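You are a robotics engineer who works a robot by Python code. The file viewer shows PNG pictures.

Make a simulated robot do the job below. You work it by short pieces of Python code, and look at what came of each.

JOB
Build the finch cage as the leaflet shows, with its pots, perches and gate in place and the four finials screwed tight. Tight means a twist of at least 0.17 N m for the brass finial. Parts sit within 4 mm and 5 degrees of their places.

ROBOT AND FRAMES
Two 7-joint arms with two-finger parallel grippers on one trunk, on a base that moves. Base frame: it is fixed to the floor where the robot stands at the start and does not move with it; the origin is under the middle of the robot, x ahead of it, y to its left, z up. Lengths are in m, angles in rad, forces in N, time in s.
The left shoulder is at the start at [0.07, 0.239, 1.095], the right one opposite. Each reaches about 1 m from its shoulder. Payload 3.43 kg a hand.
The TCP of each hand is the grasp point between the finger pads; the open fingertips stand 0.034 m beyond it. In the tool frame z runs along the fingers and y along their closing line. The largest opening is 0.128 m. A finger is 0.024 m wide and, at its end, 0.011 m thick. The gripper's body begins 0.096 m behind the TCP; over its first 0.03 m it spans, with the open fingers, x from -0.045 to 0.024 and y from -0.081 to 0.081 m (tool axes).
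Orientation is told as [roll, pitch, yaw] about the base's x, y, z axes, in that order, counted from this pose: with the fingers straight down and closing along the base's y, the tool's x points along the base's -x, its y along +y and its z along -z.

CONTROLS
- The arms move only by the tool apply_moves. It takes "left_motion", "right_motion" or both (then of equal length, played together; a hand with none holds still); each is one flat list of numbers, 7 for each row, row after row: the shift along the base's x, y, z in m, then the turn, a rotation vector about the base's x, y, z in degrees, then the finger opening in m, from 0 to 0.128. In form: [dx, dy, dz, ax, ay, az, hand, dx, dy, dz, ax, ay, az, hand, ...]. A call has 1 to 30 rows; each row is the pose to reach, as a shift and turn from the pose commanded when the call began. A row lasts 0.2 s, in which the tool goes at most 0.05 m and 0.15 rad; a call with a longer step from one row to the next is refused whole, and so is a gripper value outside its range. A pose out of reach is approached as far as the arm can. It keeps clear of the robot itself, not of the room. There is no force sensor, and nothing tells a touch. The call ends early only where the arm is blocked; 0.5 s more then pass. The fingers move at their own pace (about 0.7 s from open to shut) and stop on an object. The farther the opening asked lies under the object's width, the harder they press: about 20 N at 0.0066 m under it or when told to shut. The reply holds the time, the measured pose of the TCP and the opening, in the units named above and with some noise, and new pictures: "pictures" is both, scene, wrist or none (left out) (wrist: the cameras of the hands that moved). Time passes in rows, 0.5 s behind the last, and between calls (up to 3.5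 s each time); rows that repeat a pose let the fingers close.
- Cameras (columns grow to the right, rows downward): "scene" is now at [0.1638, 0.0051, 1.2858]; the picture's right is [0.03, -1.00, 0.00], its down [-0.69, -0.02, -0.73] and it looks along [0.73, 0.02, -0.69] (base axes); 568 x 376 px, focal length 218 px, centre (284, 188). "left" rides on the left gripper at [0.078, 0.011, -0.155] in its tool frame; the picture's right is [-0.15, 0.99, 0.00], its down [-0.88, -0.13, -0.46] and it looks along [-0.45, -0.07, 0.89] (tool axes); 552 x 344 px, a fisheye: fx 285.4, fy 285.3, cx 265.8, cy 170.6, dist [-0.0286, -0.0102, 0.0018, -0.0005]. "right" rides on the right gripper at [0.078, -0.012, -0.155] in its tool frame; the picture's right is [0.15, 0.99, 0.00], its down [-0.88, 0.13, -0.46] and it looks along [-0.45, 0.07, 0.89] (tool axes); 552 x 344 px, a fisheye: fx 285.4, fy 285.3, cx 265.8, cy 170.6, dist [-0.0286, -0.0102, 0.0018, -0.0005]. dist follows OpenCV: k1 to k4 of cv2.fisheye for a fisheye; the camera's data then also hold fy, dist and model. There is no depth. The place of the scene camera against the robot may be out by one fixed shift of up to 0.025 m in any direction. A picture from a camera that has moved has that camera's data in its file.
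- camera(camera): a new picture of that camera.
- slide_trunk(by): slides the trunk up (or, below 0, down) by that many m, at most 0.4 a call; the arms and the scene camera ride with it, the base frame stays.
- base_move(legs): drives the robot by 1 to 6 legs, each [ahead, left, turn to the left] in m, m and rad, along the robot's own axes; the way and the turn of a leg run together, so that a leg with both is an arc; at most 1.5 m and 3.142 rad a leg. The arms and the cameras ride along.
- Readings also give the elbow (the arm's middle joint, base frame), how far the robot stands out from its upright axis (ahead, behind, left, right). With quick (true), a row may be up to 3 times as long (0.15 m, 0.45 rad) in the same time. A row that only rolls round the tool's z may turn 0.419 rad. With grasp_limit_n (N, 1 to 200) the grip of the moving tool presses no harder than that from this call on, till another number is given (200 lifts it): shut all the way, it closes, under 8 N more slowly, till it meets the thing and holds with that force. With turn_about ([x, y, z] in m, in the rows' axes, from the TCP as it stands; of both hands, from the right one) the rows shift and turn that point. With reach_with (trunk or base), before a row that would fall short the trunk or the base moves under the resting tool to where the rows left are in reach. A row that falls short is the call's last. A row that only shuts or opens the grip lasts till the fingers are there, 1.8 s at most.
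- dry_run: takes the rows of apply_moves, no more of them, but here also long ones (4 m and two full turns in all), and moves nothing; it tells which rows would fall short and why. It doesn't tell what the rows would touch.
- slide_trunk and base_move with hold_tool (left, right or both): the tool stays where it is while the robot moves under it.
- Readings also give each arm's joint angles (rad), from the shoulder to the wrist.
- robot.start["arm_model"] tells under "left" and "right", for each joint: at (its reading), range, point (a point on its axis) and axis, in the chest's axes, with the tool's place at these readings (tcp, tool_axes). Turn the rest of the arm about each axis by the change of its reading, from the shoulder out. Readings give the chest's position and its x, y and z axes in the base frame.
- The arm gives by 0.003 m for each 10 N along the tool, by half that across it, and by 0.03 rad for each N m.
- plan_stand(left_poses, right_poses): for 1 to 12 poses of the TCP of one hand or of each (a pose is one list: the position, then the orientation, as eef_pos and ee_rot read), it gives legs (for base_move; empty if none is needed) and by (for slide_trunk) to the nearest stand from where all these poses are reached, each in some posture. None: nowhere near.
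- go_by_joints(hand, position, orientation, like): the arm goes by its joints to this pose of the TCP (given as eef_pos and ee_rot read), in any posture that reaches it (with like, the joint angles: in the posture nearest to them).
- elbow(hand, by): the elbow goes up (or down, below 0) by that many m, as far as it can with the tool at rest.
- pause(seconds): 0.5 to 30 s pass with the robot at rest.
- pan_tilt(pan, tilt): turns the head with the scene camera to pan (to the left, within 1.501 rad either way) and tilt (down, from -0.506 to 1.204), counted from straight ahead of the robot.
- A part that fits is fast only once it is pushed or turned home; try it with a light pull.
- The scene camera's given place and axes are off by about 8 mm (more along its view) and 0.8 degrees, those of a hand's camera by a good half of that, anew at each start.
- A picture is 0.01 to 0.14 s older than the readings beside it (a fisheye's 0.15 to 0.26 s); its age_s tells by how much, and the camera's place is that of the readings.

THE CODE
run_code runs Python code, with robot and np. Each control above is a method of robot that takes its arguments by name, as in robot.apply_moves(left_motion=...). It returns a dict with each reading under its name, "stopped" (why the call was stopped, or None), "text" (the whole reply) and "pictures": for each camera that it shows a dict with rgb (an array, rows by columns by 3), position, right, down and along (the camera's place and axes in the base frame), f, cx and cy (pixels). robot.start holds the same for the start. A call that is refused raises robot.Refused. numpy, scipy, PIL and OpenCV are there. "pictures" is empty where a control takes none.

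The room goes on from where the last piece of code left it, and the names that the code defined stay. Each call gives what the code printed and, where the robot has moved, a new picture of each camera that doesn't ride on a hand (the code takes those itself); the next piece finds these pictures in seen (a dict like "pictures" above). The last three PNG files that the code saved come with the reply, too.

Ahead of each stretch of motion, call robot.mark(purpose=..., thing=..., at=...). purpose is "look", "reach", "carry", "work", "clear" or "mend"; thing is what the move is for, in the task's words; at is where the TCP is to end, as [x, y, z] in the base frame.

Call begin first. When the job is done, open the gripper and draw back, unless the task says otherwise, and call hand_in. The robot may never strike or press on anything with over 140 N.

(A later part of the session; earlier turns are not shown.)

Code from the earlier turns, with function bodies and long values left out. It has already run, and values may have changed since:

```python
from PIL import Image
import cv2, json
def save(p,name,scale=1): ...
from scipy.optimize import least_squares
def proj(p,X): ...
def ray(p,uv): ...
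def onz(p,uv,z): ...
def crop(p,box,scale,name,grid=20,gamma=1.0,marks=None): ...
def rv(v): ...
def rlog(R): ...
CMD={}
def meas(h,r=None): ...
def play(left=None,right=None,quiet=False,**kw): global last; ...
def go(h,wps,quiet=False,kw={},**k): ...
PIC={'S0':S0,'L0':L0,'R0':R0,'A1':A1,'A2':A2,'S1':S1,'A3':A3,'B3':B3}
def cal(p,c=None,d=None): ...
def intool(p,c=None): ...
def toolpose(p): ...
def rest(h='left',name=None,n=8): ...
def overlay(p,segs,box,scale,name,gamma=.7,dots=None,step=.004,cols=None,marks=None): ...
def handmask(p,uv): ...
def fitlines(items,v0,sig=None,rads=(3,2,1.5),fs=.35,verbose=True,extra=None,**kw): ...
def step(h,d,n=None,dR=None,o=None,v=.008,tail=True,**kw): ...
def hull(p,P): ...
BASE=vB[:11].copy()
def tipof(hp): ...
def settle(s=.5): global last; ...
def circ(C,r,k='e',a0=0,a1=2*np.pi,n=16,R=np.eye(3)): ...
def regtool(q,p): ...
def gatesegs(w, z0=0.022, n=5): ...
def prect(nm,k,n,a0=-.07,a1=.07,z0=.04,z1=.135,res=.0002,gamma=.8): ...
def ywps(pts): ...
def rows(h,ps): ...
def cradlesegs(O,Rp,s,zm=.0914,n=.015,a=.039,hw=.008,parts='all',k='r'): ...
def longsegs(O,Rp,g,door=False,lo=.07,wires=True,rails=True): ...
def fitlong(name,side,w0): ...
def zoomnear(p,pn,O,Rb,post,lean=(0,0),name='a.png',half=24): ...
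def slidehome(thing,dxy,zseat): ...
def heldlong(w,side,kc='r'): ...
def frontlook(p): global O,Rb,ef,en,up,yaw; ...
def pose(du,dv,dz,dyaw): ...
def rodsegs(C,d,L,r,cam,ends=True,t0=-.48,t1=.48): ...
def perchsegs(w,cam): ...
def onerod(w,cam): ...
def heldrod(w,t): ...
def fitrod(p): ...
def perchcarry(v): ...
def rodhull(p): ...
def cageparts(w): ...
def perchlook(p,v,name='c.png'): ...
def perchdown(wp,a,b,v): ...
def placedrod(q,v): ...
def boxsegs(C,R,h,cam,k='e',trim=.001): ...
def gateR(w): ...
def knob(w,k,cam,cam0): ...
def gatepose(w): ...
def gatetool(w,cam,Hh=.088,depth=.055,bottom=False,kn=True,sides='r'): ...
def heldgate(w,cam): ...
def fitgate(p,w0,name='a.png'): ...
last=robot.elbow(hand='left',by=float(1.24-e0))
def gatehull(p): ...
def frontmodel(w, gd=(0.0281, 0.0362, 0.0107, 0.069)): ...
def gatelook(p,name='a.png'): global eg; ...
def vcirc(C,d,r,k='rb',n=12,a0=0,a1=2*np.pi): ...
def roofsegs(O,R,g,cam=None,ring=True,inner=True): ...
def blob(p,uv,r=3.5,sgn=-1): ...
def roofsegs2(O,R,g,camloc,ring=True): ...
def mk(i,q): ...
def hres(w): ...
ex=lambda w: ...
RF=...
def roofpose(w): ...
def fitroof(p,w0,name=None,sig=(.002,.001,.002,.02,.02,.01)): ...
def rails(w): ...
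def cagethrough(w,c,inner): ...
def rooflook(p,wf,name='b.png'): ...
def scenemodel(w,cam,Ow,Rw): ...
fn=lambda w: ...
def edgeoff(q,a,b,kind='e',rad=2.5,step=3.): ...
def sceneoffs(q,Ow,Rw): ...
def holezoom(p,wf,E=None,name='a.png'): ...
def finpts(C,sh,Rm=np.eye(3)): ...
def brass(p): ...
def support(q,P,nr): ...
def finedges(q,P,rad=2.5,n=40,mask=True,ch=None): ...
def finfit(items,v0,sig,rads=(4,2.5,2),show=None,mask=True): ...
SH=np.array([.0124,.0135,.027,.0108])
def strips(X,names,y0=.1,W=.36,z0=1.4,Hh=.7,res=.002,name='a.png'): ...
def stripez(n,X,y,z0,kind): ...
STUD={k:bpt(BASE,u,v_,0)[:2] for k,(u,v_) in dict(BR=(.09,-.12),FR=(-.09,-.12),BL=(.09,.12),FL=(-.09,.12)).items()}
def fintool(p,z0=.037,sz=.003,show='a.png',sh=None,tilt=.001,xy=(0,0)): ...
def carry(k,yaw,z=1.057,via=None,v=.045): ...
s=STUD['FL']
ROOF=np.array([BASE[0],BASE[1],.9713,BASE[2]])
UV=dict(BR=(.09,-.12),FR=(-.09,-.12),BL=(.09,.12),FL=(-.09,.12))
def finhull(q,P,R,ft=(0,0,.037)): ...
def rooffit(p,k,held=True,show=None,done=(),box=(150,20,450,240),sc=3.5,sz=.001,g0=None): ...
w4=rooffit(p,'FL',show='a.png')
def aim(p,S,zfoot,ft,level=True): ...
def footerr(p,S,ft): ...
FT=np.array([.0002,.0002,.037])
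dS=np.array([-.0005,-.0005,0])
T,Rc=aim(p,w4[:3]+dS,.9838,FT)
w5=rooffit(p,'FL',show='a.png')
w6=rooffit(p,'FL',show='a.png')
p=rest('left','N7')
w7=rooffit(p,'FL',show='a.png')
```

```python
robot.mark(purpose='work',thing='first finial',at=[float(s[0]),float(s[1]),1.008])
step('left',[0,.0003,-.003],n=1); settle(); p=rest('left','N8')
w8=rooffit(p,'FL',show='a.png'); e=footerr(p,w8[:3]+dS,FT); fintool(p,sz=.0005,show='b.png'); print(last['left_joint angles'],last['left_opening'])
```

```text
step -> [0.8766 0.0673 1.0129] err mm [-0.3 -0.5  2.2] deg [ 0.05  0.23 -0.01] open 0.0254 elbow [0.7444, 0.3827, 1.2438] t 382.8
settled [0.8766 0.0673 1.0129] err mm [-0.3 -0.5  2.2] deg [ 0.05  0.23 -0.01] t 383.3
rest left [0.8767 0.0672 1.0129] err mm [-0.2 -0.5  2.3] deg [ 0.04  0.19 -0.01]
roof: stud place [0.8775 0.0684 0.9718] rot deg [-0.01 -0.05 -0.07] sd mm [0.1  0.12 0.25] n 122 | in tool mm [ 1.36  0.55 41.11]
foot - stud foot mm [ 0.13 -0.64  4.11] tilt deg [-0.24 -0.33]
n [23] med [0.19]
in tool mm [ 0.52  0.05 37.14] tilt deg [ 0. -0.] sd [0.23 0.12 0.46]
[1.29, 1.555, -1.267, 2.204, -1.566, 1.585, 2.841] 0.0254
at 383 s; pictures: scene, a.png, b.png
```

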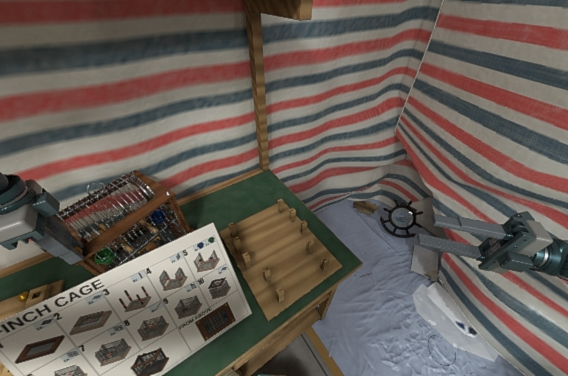

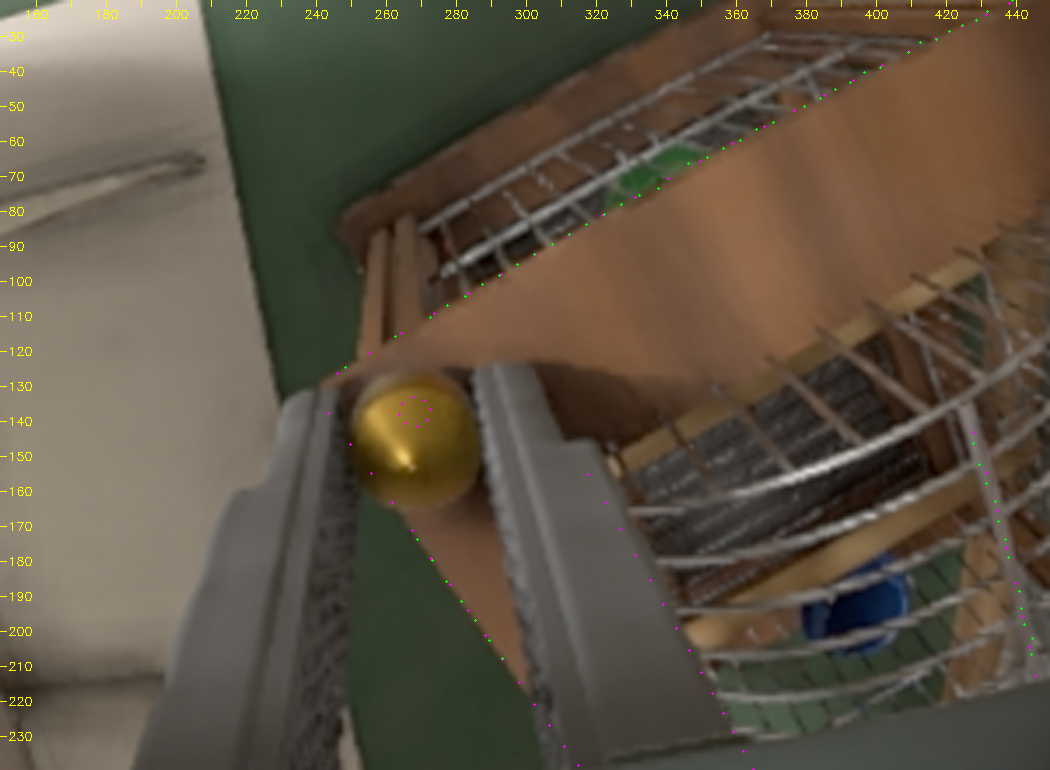

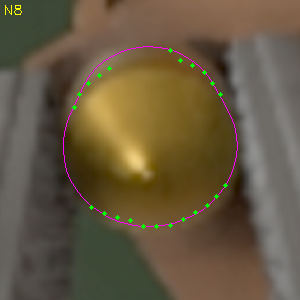

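```python
def roll(deg,d=(0,0,0),o=None,w=.38,tail=True,**kw):
    """clockwise from above for deg>0"""
    c=CMD['left']; a=np.radians(deg); n=int(np.ceil(abs(a)/w+.6)); sp=np.ones(n)
    if n>2: sp[0]=sp[-1]=.7
    if tail: sp=np.r_[sp,.03]
    ts=np.cumsum(sp)/sp.sum()
    return [[c[0]+np.array(d)*t,c[1]@rv([0,0,a*t]),c[2] if o is None else o] for t in ts]
def look(name,k,done=(),show='a.png'):
    settle(); p=rest('left',name); w=rooffit(p,k,show=show,done=done); footerr(p,w[:3],FT); print('q',last['left_joint angles'],'open',last['left_opening']); return p,w
try: play(left=roll(120,d=(0,0,-.0003),w=.3),quiet=True)
except robot.Refused as ex: print('refused',ex)
p,w=look('N9','FL'); fintool(p,sz=.0005,show='b.png')
```

```text
settled [0.8757 0.0694 1.0134] err mm [-1.2  1.6  3. ] deg [-0.08 -0.46 -0.11] t 386.0
rest left [0.8755 0.0679 1.012 ] err mm [-1.4  0.1  1.6] deg [-0.09 -0.45 -0.16]
roof: stud place [0.8772 0.0677 0.9704] rot deg [ 0.25 -0.29 -0.22] sd mm [0.06 0.18 0.26] n 86 | in tool mm [ 0.78 -0.54 41.6 ]
foot - stud foot mm [-0.96 -0.32  4.58] tilt deg [-0.38 -0.97]
q [1.206, 1.56, -1.185, 2.217, -1.576, 1.578, 0.752] open 0.0254
n [27] med [0.51]
in tool mm [-0.02  0.34 37.16] tilt deg [-0. -0.] sd [0.24 0.15 0.47]
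at 386 s; pictures: scene, a.png, b.png
```

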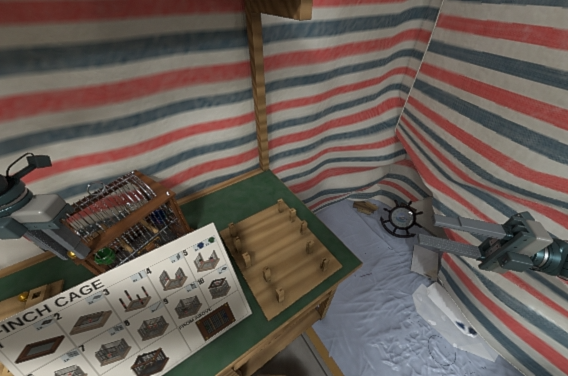

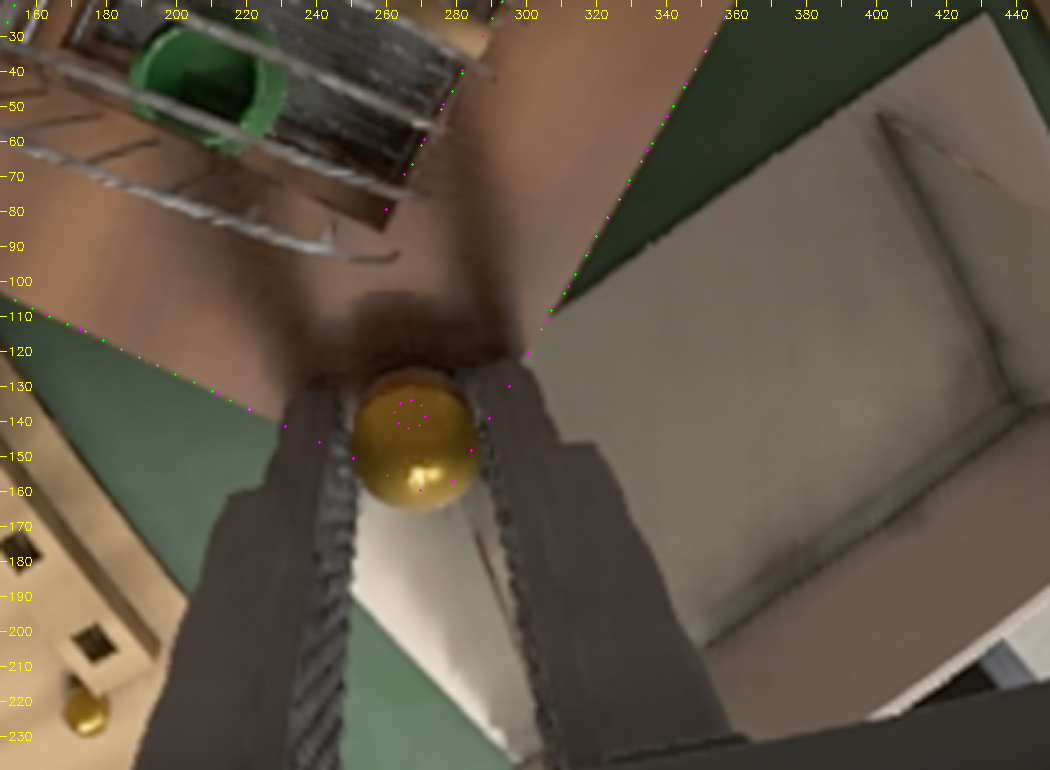

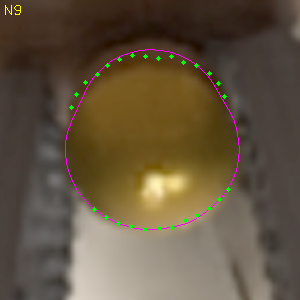

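```python
play(left=roll(205,d=(.0003,0,-.0005),w=.36),quiet=True)
p,w=look('N10','FL'); fintool(p,sz=.0005,show='b.png')
```

```text
settled [0.877  0.0668 1.0112] err mm [-0.2 -1.   1.3] deg [-0.03  0.37 -0.01] t 389.4
rest left [0.8762 0.0684 1.0123] err mm [-1.   0.6  2.5] deg [0.02 0.3  0.13]
roof: stud place [0.8762 0.0676 0.9731] rot deg [ 0.11 -0.27  0.09] sd mm [0.32 0.25 0.67] n 37 | in tool mm [-0.4  -0.5  39.25]
foot - stud foot mm [0.22 0.91 2.24] tilt deg [-0.26 -0.22]
q [1.082, 1.555, -1.059, 2.204, -1.567, 1.585, -2.829] open 0.0254
n [21] med [0.7]
in tool mm [-1.22  1.2  36.99] tilt deg [0. 0.] sd [0.22 0.2  0.5 ]
at 389 s; pictures: scene, a.png, b.png
```

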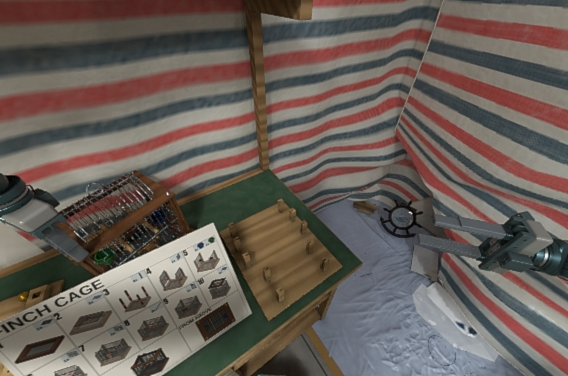

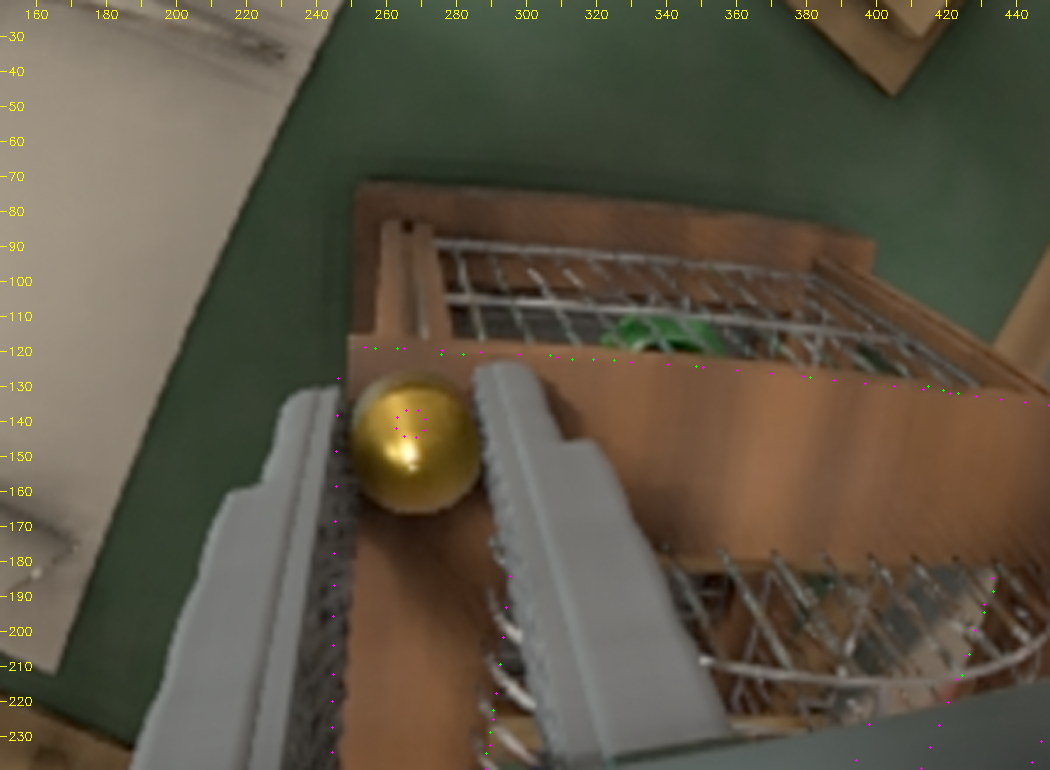

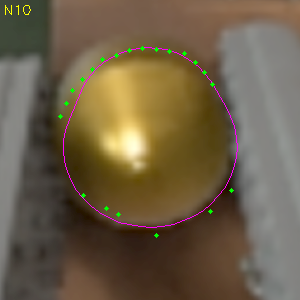

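```python
def nominal(p,name,box=(150,20,450,240),sc=4):
    q=cal(p); O=np.r_[ROOF[:3]]; Rr=rv([0,0,ROOF[3]]); f_=lambda a,b,z:O+Rr@[a,b,z]; S=[]
    for z,(A,B) in ((0,(.105,.1343)),(-.006,(.105,.1343)),(BASE[3]-ROOF[2],(BASE[8]/2,BASE[9]/2))):
        C=[f_(-A,-B,z),f_(A,-B,z),f_(A,B,z),f_(-A,B,z)]; S+=[(C[i],C[(i+1)%4],'e') for i in range(4)]
    overlay(q,S,box,sc,name,step=.005)
nominal(p,'a.png'); save(p,'b.png',2)
```

```text
at 389 s; pictures: a.png, b.png
```

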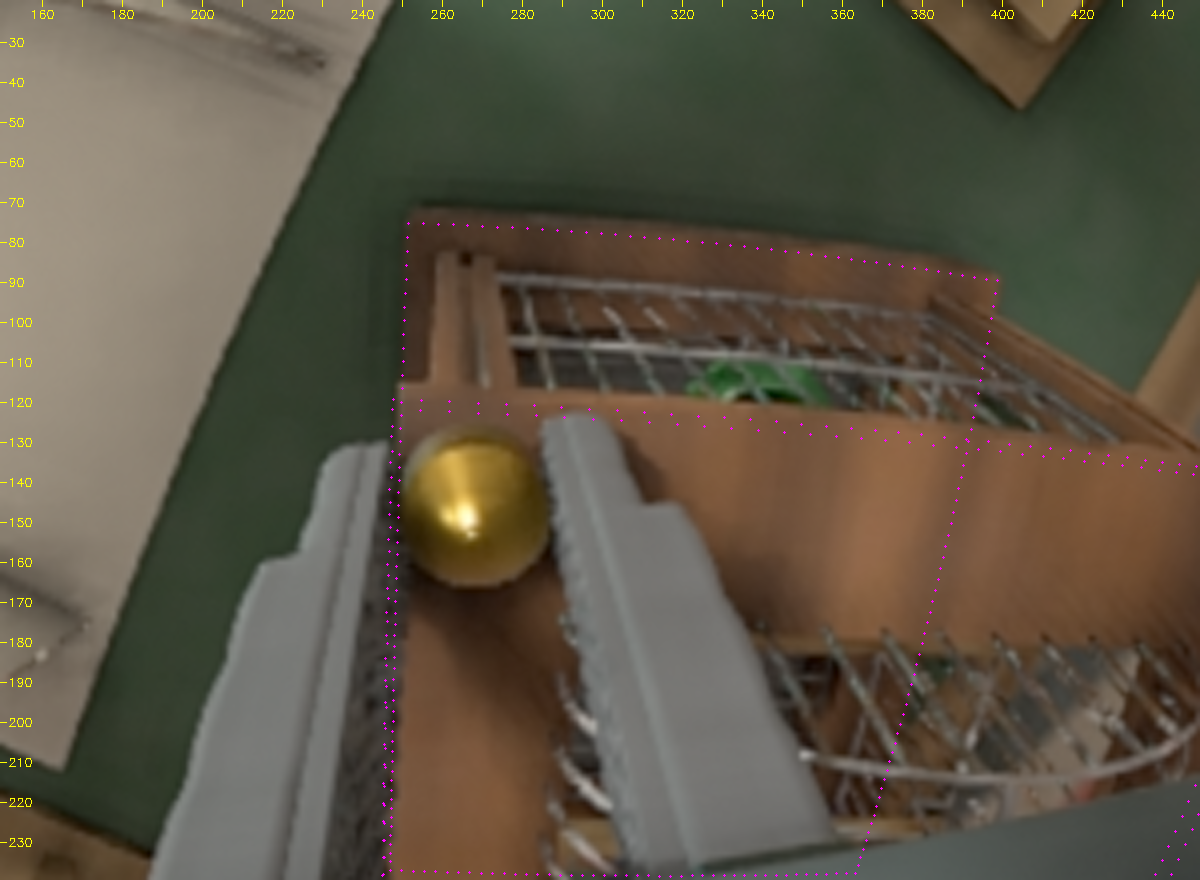

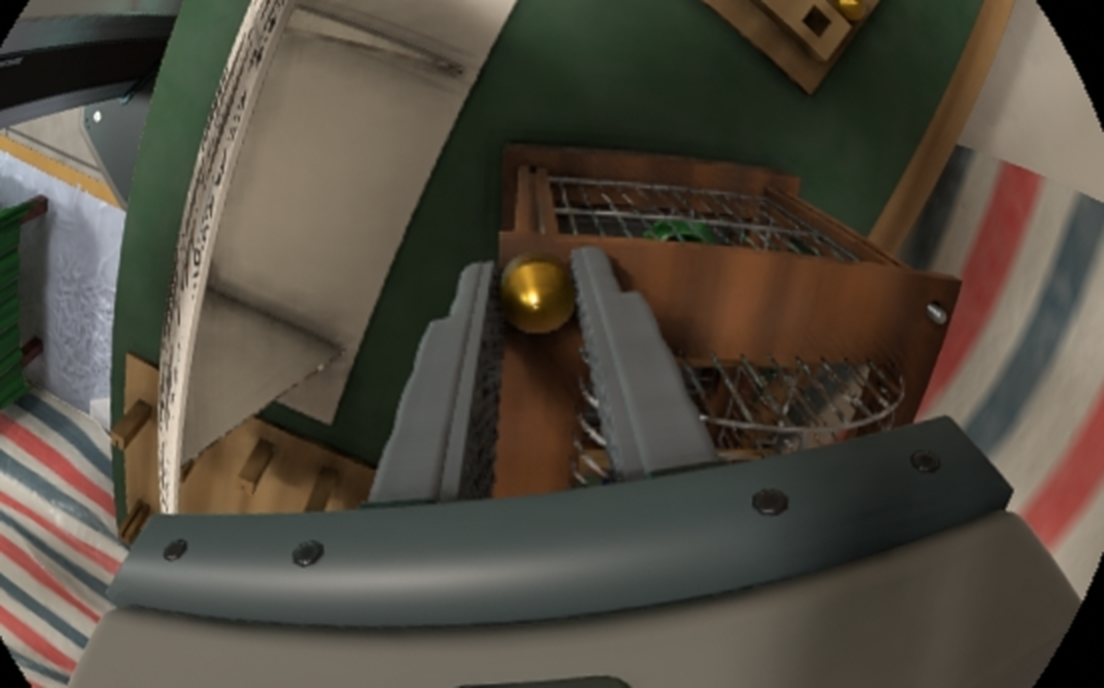

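```python
P,R=toolpose(p)
w=rooffit(p,'FL',show='a.png',g0=P+R@[.0015,.001,.0405],box=(200,80,500,260),sc=4); footerr(p,w[:3],FT)
ims=[overlay(intool(PIC[n]),[],(238,112,298,172),8,None,gamma=.6) for n in ('N6','N8','N9','N10')]
Image.fromarray(np.vstack([np.hstack(ims[:2]),np.hstack(ims[2:])])).save('b.png')
```

```text
roof: stud place [0.874  0.0699 0.9739] rot deg [ 0.1  -0.35 -0.07] sd mm [0.3  0.21 0.67] n 60 | in tool mm [ 2.74 -0.95 38.38]
foot - stud foot mm [ 2.4  -1.41  1.4 ] tilt deg [-0.26 -0.22]
at 389 s; pictures: a.png, b.png
```

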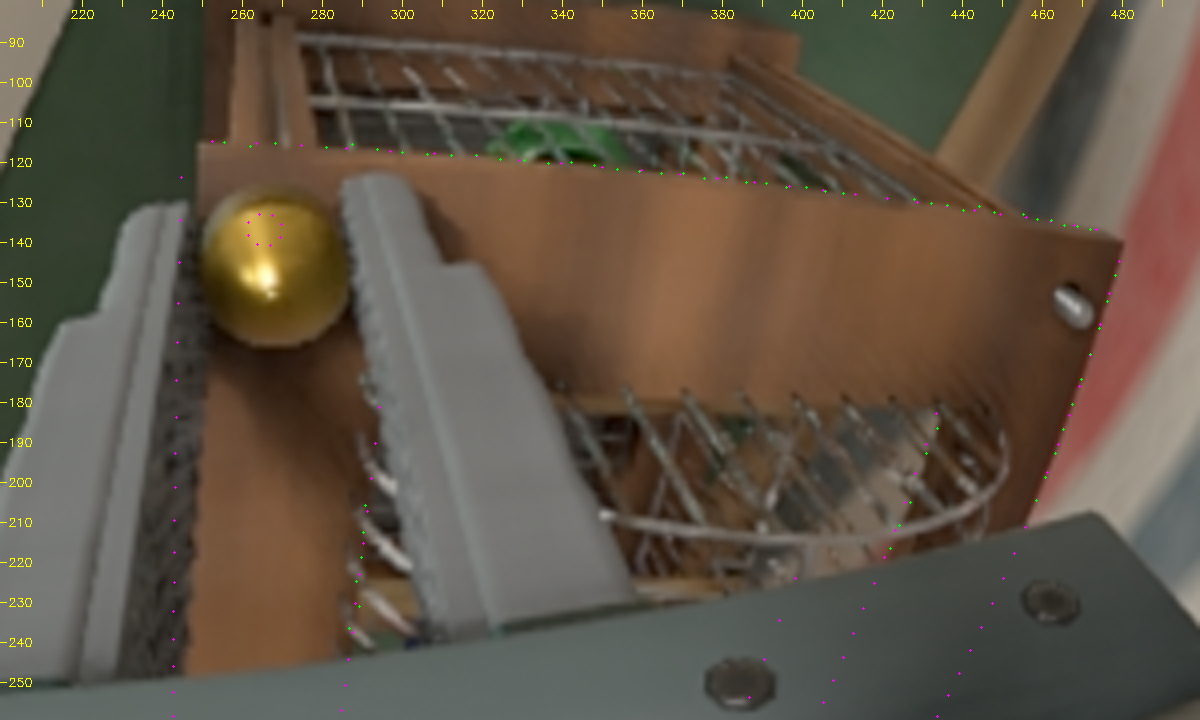

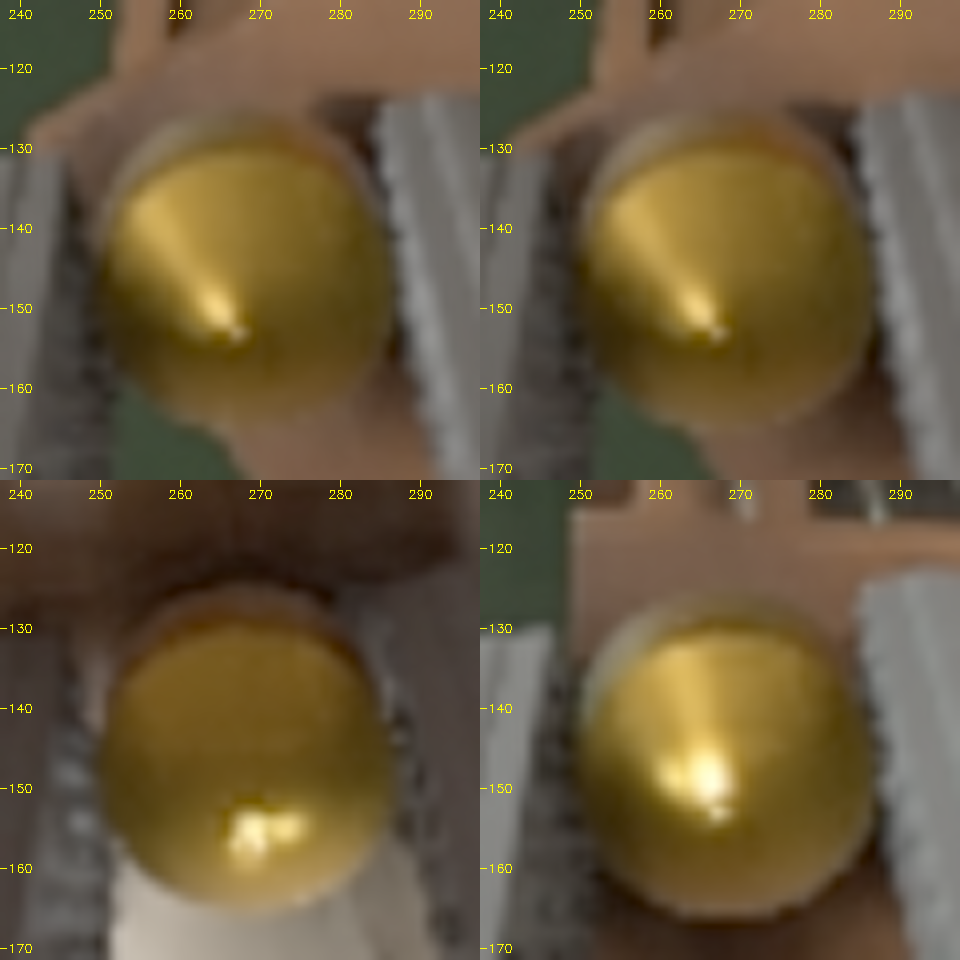

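```python
def rooffit(p,k,held=True,show=None,done=(),box=(150,20,450,240),sc=3.5,sz=.002,g0=None,rads=(5,3,2,1.5)):
    q=cal(p); P,R=toolpose(p); c=q['position']; S0=np.r_[STUD[k],ROOF[2]] if g0 is None else np.array(g0); R0_=rv([0,0,ROOF[3]]); loc=np.r_[UV[k],0]
    pose=lambda w:(w[:3]-rv(w[3:6])@R0_@loc,rv(w[3:6])@R0_)
    O,Rr=pose(np.r_[S0,0,0,0]); cl=Rr.T@(c-O)
    occ=([finhull(q,P,R)] if held else [])+[hull(q,finpts(O+Rr@np.r_[UV[j],0],SH*1.1)) for j in done]
    def fn(w):
        O,Rr=pose(w); S=roofsegs2(O,Rr,RF[4:12],cl,ring=False); out=[]
        for a,b,kk in S:
            la,lb=Rr.T@(a-O),Rr.T@(b-O)
            if kk=='e' and max(abs(la[0]),abs(la[1])*.78)<.09: continue      # inner edges are cluttered by wires
            if kk=='e':
                d=(b-a)/np.linalg.norm(b-a); a,b=a-d*.004,b+d*.004
            out.append((a,b,kk))
        return out
    w,sd,d=fitlines([(q,fn)],np.r_[S0,0,0,0],[.004,.004,sz,.004,.004,.01],occl=occ,verbose=False,rads=rads,step=3.5)
    print('roof: stud place',np.round(w[:3],4),'rot deg',np.round(np.degrees(w[3:]),2),'sd mm',np.round(sd[:3]*1e3,2),'n',len(d[0]),'| in tool mm',np.round(R.T@(w[:3]-P)*1e3,2))
    if show: overlay(q,fn(w)+circ(w[:3],.003,n=8),box,sc,show,dots=d[0],step=.008)
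    return w
for n in ('N4','N6','N7','N8','N9'): rooffit(PIC[n],'FL')
w=rooffit(p,'FL',show='a.png',g0=P+R@[.002,.002,.0405],box=(200,80,500,260),sc=4); footerr(p,w[:3],FT)
```

```text
roof: stud place [0.8777 0.0677 0.9713] rot deg [ 0.01 -0.14 -0.12] sd mm [0.1  0.11 0.29] n 142 | in tool mm [-0.28 -0.95 87.34]
roof: stud place [0.877  0.068  0.9708] rot deg [ 0.19 -0.13  0.03] sd mm [0.09 0.1  0.23] n 146 | in tool mm [ 0.24 -0.07 48.43]
roof: stud place [0.8788 0.0686 0.9717] rot deg [-0.06  0.03 -0.15] sd mm [0.08 0.1  0.2 ] n 152 | in tool mm [ 1.39  0.57 40.92]
roof: stud place [0.8774 0.0683 0.9717] rot deg [-0.   -0.1  -0.06] sd mm [0.08 0.1  0.21] n 152 | in tool mm [ 1.29  0.48 41.27]
roof: stud place [0.8777 0.0674 0.972 ] rot deg [-0.29  0.12 -0.04] sd mm [0.05 0.16 0.23] n 111 | in tool mm [ 1.43 -0.55 39.98]
roof: stud place [0.8768 0.0706 0.9724] rot deg [ 0.03 -0.01 -0.15] sd mm [0.21 0.22 0.75] n 74 | in tool mm [ 1.7   1.77 39.89]
foot - stud foot mm [-0.43 -2.12  2.9 ] tilt deg [-0.26 -0.22]
at 389 s; pictures: a.png
```

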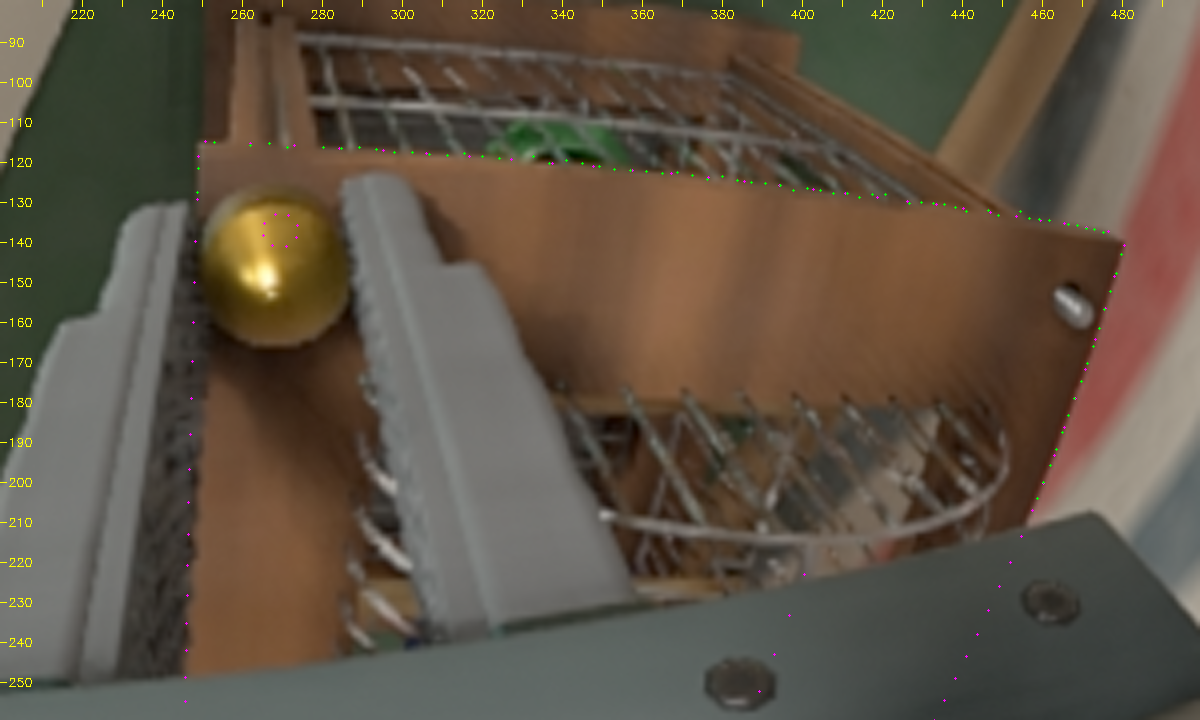

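```python
wprev=w.copy(); pprev=p
step('left',[0,0,.0045],n=1); settle(); p=rest('left','N11'); P,R=toolpose(p)
w=rooffit(p,'FL',g0=P+R@[.002,.002,.0405]); footerr(p,w[:3],FT)
ims=[overlay(intool(PIC[n]),[],(238,62,338,172),6,None,gamma=.6) for n in ('N10','N11')]
Image.fromarray(np.hstack(ims)).save('a.png')
def shiftpx(a,b,box):
    x0,y0,x1,y1=box; A=a['f32'].mean(2)[y0:y1,x0:x1].astype(np.float32); B=b['f32'].mean(2)[y0:y1,x0:x1].astype(np.float32)
    cc,M=cv2.findTransformECC(A,B,np.eye(2,3,dtype=np.float32),cv2.MOTION_TRANSLATION,(3,100,1e-6),None,1); return np.round(M[:,2],2),round(cc,3)
for nm,b in dict(roofcorner=(240,108,256,124),BLstud=(455,130,490,170),base=(240,62,270,82),finial=(256,128,280,160)).items(): print(nm,shiftpx(pprev,p,b))
```

```text
step -> [0.8777 0.0677 1.0145] err mm [ 0.5 -0.1  0.1] deg [-0.06  0.42 -0.01] open 0.0254 elbow [0.7459, 0.3798, 1.2426] t 390.0
settled [0.8779 0.0677 1.0147] err mm [ 0.7 -0.1  0.3] deg [-0.06  0.42 -0.01] t 390.5
rest left [0.8769 0.0679 1.0143] err mm [-0.3  0.2 -0.1] deg [-0.07  0.43  0.13]
roof: stud place [0.8777 0.0693 0.974 ] rot deg [ 0.11  0.07 -0.09] sd mm [0.22 0.23 0.75] n 75 | in tool mm [ 0.87  1.61 40.24]
foot - stud foot mm [-0.77 -1.34  3.24] tilt deg [-0.35 -0.09]
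roofcorner (array([0.08, 0.96], dtype=float32), 0.993)
BLstud (array([ 0.24, -0.39], dtype=float32), 0.944)
base (array([ 0.54, -0.35], dtype=float32), 0.657)
finial (array([-0.02, -0.  ], dtype=float32), 1.0)
at 391 s; pictures: scene, a.png
```

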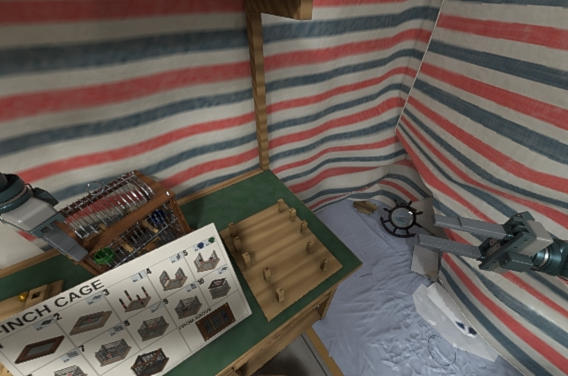

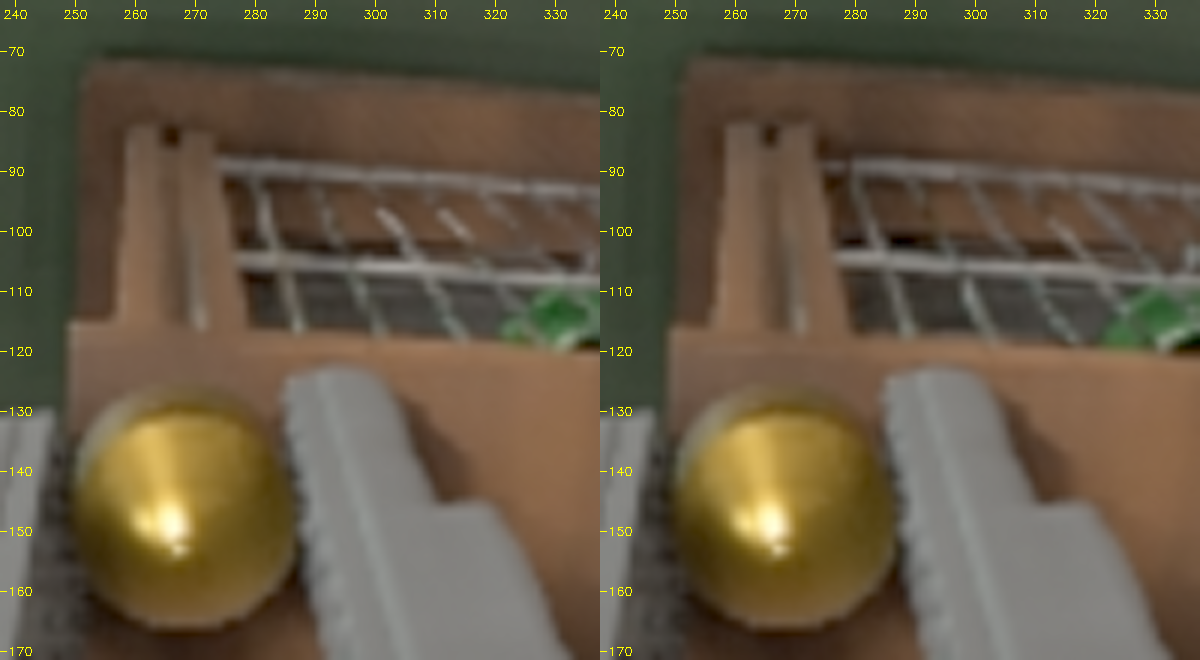

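```python
B=dict(leaffoot=(190,10,260,50),leaffoot2=(140,160,190,220),board=(370,5,440,55),basecorner=(244,64,262,80),baseedge=(290,66,340,84),basefar=(380,78,410,100),postfoot=(254,78,274,90),farpost=(378,88,400,104),rail1=(290,84,340,96),pot=(320,108,360,122),roofcorner=(240,108,256,124),BLstud=(455,130,490,170))
for nm,b in B.items():
    try: print(nm,shiftpx(pprev,p,b))
    except Exception as ex: print(nm,'fail')
ims=[overlay(intool(PIC[n]),[],(244,66,294,126),12,None,gamma=.55) for n in ('N10','N11')]
Image.fromarray(np.hstack(ims)).save('a.png')
d=np.abs(p['f32']-pprev['f32']).mean(2); Image.fromarray(np.clip(d*8,0,255).astype(np.uint8)).resize((1104,688)).save('b.png')
```

```text
leaffoot (array([ 0.23, -0.17], dtype=float32), 0.988)
leaffoot2 (array([ 0.44, -1.05], dtype=float32), 0.99)
board (array([-0.78, -0.14], dtype=float32), 0.993)
basecorner (array([ 0.44, -0.12], dtype=float32), 0.764)
baseedge (array([ 0.08, -0.18], dtype=float32), 0.972)
basefar (array([-0.66, -0.84], dtype=float32), 0.877)
postfoot (array([-0.1, -0.6], dtype=float32), 0.945)
farpost (array([-0.79, -0.7 ], dtype=float32), 0.821)
rail1 (array([-0.5 , -0.47], dtype=float32), 0.819)
pot (array([ 0.49, -0.11], dtype=float32), 0.773)
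roofcorner (array([0.08, 0.96], dtype=float32), 0.993)
BLstud (array([ 0.24, -0.39], dtype=float32), 0.944)
at 391 s; pictures: a.png, b.png
```

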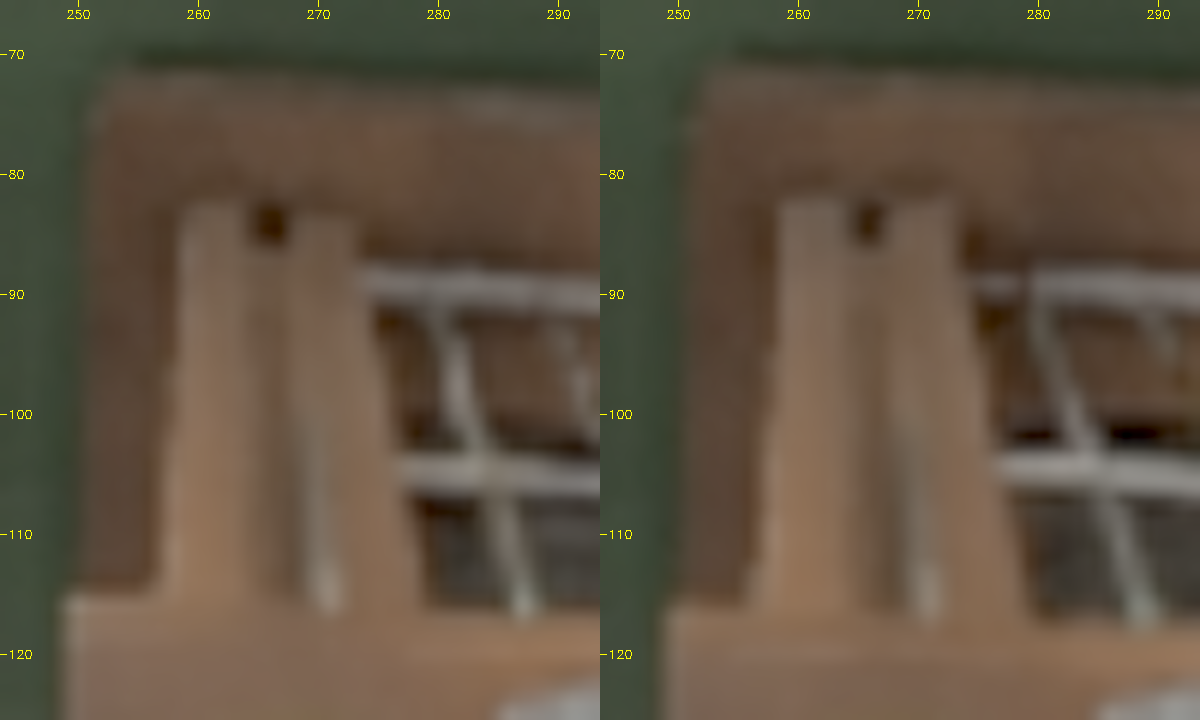

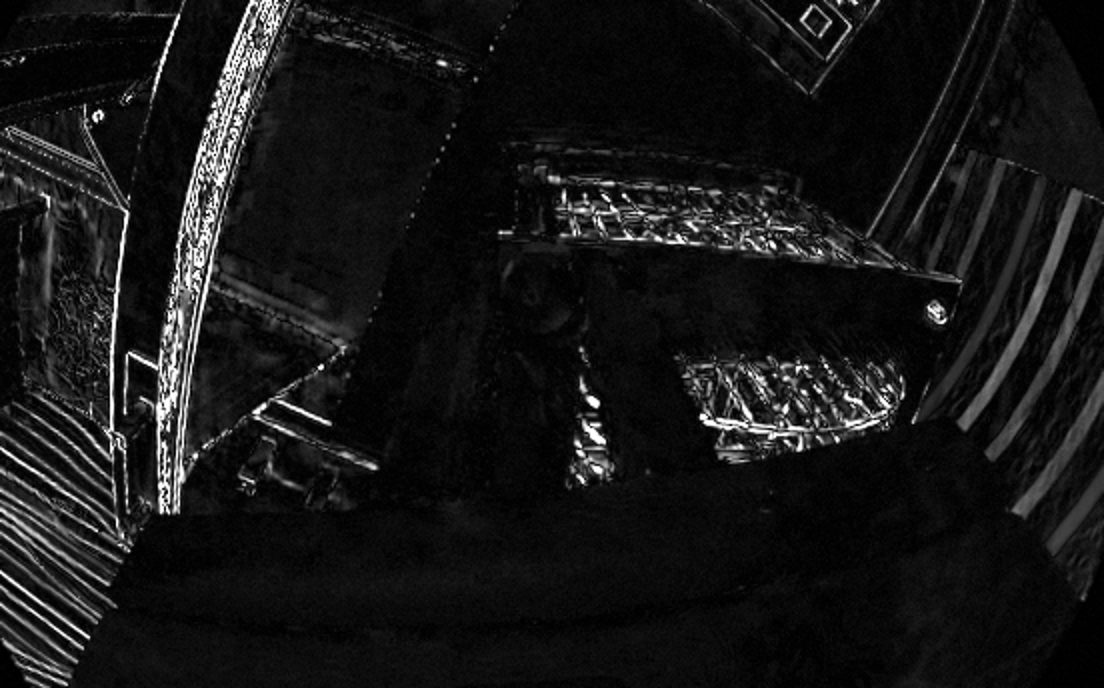

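```python
q=cal(PIC['N9']); w9=rooffit(PIC['N9'],'FL'); Rr=rv([0,0,ROOF[3]])
for uv in [(263,92),(262,93.5),(257,94)]:
    X=onz(q,np.array(uv,float),w9[2]); print(uv,np.round(Rr.T@(X-w9[:3])*1e3,1),round(np.linalg.norm((X-w9[:3])[:2])*1e3,1))
crop(PIC['N9'],(190,60,320,170),8,'a.png',gamma=.6)
```

```text
roof: stud place [0.8777 0.0674 0.972 ] rot deg [-0.29  0.12 -0.04] sd mm [0.05 0.16 0.23] n 111 | in tool mm [ 1.44 -0.55 39.99]
(263, 92) [ 17.7 -28.6   0. ] 33.6
(262, 93.5) [ 17.8 -27.3   0. ] 32.6
(257, 94) [ 20.7 -25.4   0. ] 32.8
at 391 s; pictures: a.png
```

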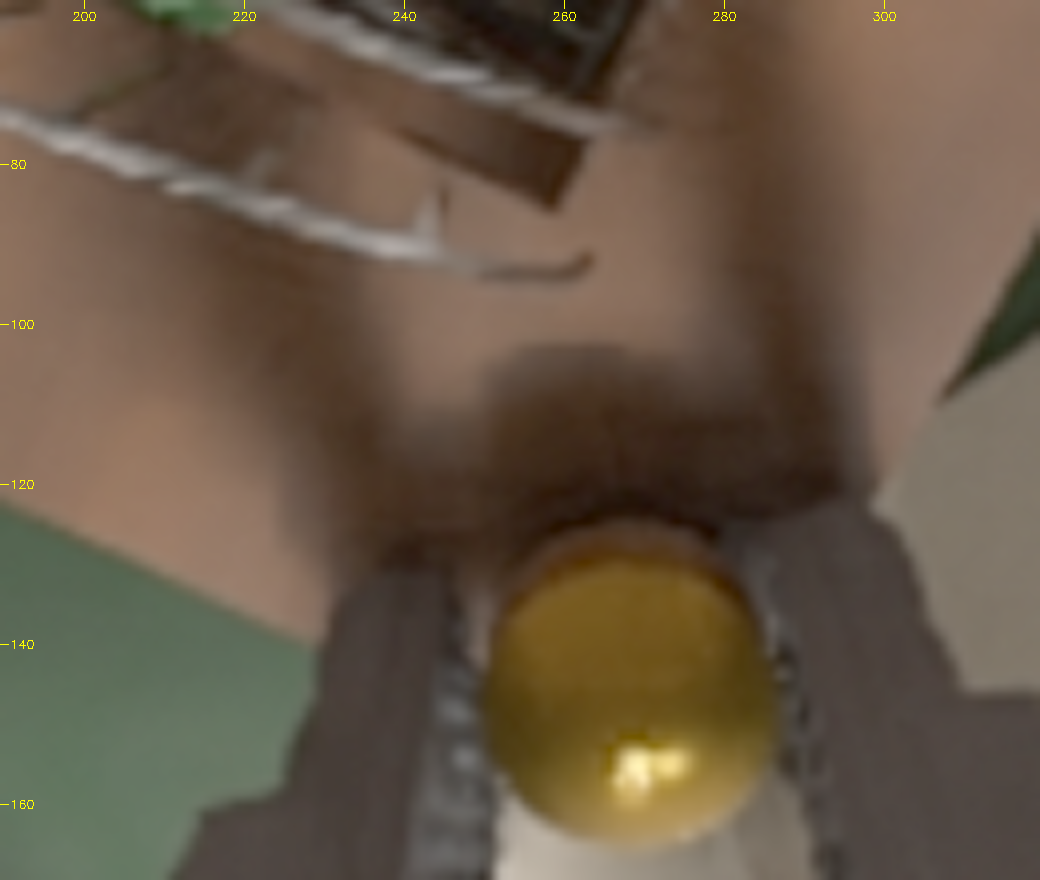

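```python
robot.mark(purpose='work',thing='first finial',at=[float(s[0]),float(s[1]),1.0095])
step('left',[0,0,-.0043],n=1,tail=False)
def regrip(deg,z0,z1,o=.0305,w=.40,w2=.38,xy=None,fwd=None,**kw):
    """open a little, wind back, shut, stroke clockwise"""
    c=CMD['left']; keep=[np.copy(x) for x in c]; ps=[[c[0],c[1],o]]
    d=np.r_[0,0,z0-c[0][2]] if xy is None else np.r_[xy,z0]-c[0]
    ps+=roll(-deg,d=d,o=o,w=w,tail=False); ps+=[[ps[-1][0],ps[-1][1],0]]
    play(left=ps,quiet=True,**kw)
    if last['stopped']: return
    P,R=meas('left'); print('regripped',P,'err mm',np.round((P-CMD['left'][0])*1e3,1),'deg',np.round(np.degrees(rlog(R@CMD['left'][1].T)),2),'open',last['left_opening'],'q7',last['left_joint angles'][6],'t',last['time'])
    if fwd!=0:
        play(left=roll(fwd or deg,d=(0,0,z1-z0),w=w2),quiet=True)
        P,R=meas('left'); print('  stroked',P,'err mm',np.round((P-CMD['left'][0])*1e3,1),'deg',np.round(np.degrees(rlog(R@CMD['left'][1].T)),2),'open',last['left_opening'],'q7',last['left_joint angles'][6],'t',last['time'])
regrip(325,1.0108,1.0096,fwd=0)
settle(); p=rest('left','N12'); w=rooffit(p,'FL',show='a.png')
ims=[overlay(intool(PIC[n]),[],(238,112,298,172),8,None,gamma=.6) for n in ('N8','N12')]
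Image.fromarray(np.hstack(ims)).save('b.png'); print(shiftpx(PIC['N8'],p,(256,128,280,160)))
```

```text
step -> [0.8771 0.0679 1.0114] err mm [-0.1  0.1  1.3] deg [-0.03  0.37  0.17] open 0.0254 elbow [0.7436, 0.3825, 1.2446] t 391.1
regripped [0.8768 0.0672 1.0133] err mm [-0.4 -0.6  2.5] deg [0.51 0.06 0.1 ] open 0.0254 q7 2.85 t 395.6
settled [0.8768 0.0672 1.0133] err mm [-0.4 -0.6  2.5] deg [0.4  0.06 0.1 ] t 396.1
rest left [0.8777 0.069  1.012 ] err mm [0.5 1.2 1.2] deg [0.49 0.03 0.13]
roof: stud place [0.879  0.0693 0.9715] rot deg [ 0.   -0.   -0.03] sd mm [0.08 0.11 0.22] n 150 | in tool mm [ 0.15  0.94 40.53]
(array([0.57, 2.  ], dtype=float32), 0.95)
at 396 s; pictures: scene, a.png, b.png
```

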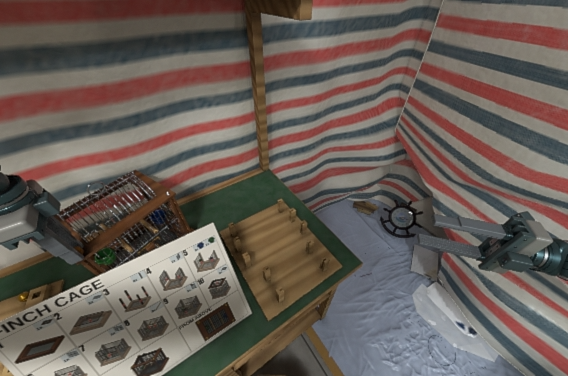

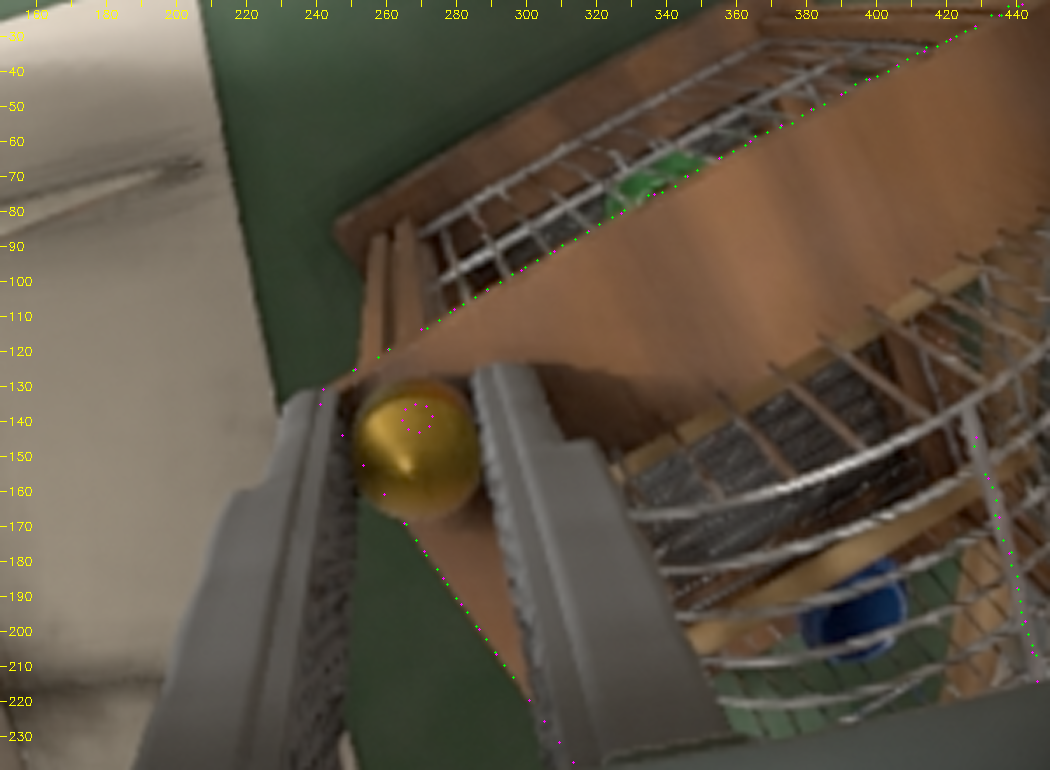

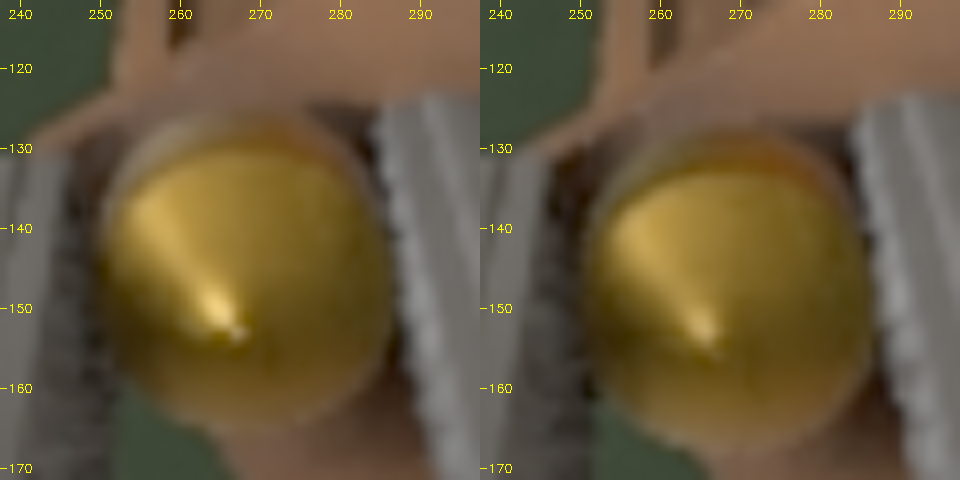

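```python
def stroke(deg,dz=-.0012,w=.38,**kw):
    play(left=roll(deg,d=(0,0,dz),w=w),quiet=True,**kw)
    P,R=meas('left'); print('  stroked',P,'err mm',np.round((P-CMD['left'][0])*1e3,1),'deg',np.round(np.degrees(rlog(R@CMD['left'][1].T)),2),'open',last['left_opening'],'q',last['left_joint angles'],'t',last['time'])
def camrot(a,b,show=None):
    """turn of the hand between two pictures of nearly one pose, from things fixed to the room; and of the cage against them"""
    ga=np.clip((a['f32'].mean(2)/255)**.6*255,0,255).astype(np.uint8); gb=np.clip((b['f32'].mean(2)/255)**.6*255,0,255).astype(np.uint8)
    qa=cal(a); pts=cv2.goodFeaturesToTrack(ga,600,.004,6,blockSize=5)[:,0]; pts=pts[handmask(qa,pts)&(np.hypot(pts[:,0]-266,pts[:,1]-171)<275)]
    O=np.r_[ROOF[:3]]; Rr=rv([0,0,ROOF[3]]); Hc=hull(qa,[O+Rr@[u,v_,z] for u in (-.125,.125) for v_ in (-.155,.155) for z in (-.235,.03)])
    Hl=hull(qa,[[x,y,z] for x,z in ((.67,.74),(.767,1.01),(.785,1.0),(.70,.74)) for y in np.linspace(-.23,.21,8)])
    ins=lambda H:np.array([cv2.pointPolygonTest(H,(float(u),float(v)),True)>-5 for u,v in pts])
    pts=pts[~ins(Hc)&~ins(Hl)].astype(np.float32)
    nx,st,er=cv2.calcOpticalFlowPyrLK(ga,gb,pts,None,winSize=(13,13),maxLevel=2); pts,nx=pts[st[:,0]>0],nx[st[:,0]>0]
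    X=onz(qa,pts,.74); d=ray(qa,pts); c=qa['position']; dist=np.linalg.norm(X-c,axis=1)
    far=X[:,0]>1.2; dist[far]=(1.23-c[0])/d[far,0]; off=(~far)&((X[:,0]<.6)|(d[:,2]>0)); dist[off]=np.minimum(np.abs(c[2]/d[off,2]),2); X=c+d*dist[:,None]
    def res(w): return (proj(qa,c+(X-c-w[3:])@rv(w[:3]))-nx).ravel()
    s_=least_squares(lambda w:np.r_[res(w),w[3:]/.003*.2],np.zeros(6),loss='cauchy',f_scale=.15,x_scale=.001); w=s_.x; r=np.abs(res(w))
    print('hand turned deg',np.round(np.degrees(w[:3]),3),'cam moved mm',np.round(w[3:]*1e3,1),'n',len(pts),'med',round(float(np.median(r)),2)); return w
stroke(325); settle(); p=rest('left','N13'); camrot(PIC['N10'],p); camrot(PIC['N10'],PIC['N11']); P,R=toolpose(p)
w=rooffit(p,'FL',g0=P+R@[.001,.001,.039],show='a.png')
ims=[overlay(intool(PIC[n]),[],(238,108,298,172),8,None,gamma=.6) for n in ('N10','N13')]
Image.fromarray(np.hstack(ims)).save('b.png')
```

```text
stroked [0.8779 0.0691 1.0112] err mm [0.7 1.3 1.6] deg [ 0.12  0.55 -0.06] open 0.0253 q [0.798, 1.546, -0.77, 2.199, -1.567, 1.599, -2.834] t 399.9
settled [0.8779 0.0691 1.0112] err mm [0.7 1.3 1.6] deg [0.17 0.58 0.05] t 400.4
rest left [0.8777 0.0689 1.0111] err mm [0.5 1.1 1.5] deg [ 0.22  0.6  -0.06]
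hand turned deg [ 0.168  0.27  -0.108] cam moved mm [ 1.8 -0.6 -0. ] n 219 med 0.22
hand turned deg [-0.107  0.052 -0.026] cam moved mm [0.7 0.9 2.6] n 219 med 0.17
roof: stud place [0.8787 0.0694 0.9718] rot deg [ 0.03  0.03 -0.15] sd mm [0.29 0.23 0.76] n 68 | in tool mm [-0.09  1.15 39.27]
at 400 s; pictures: scene, a.png, b.png
```

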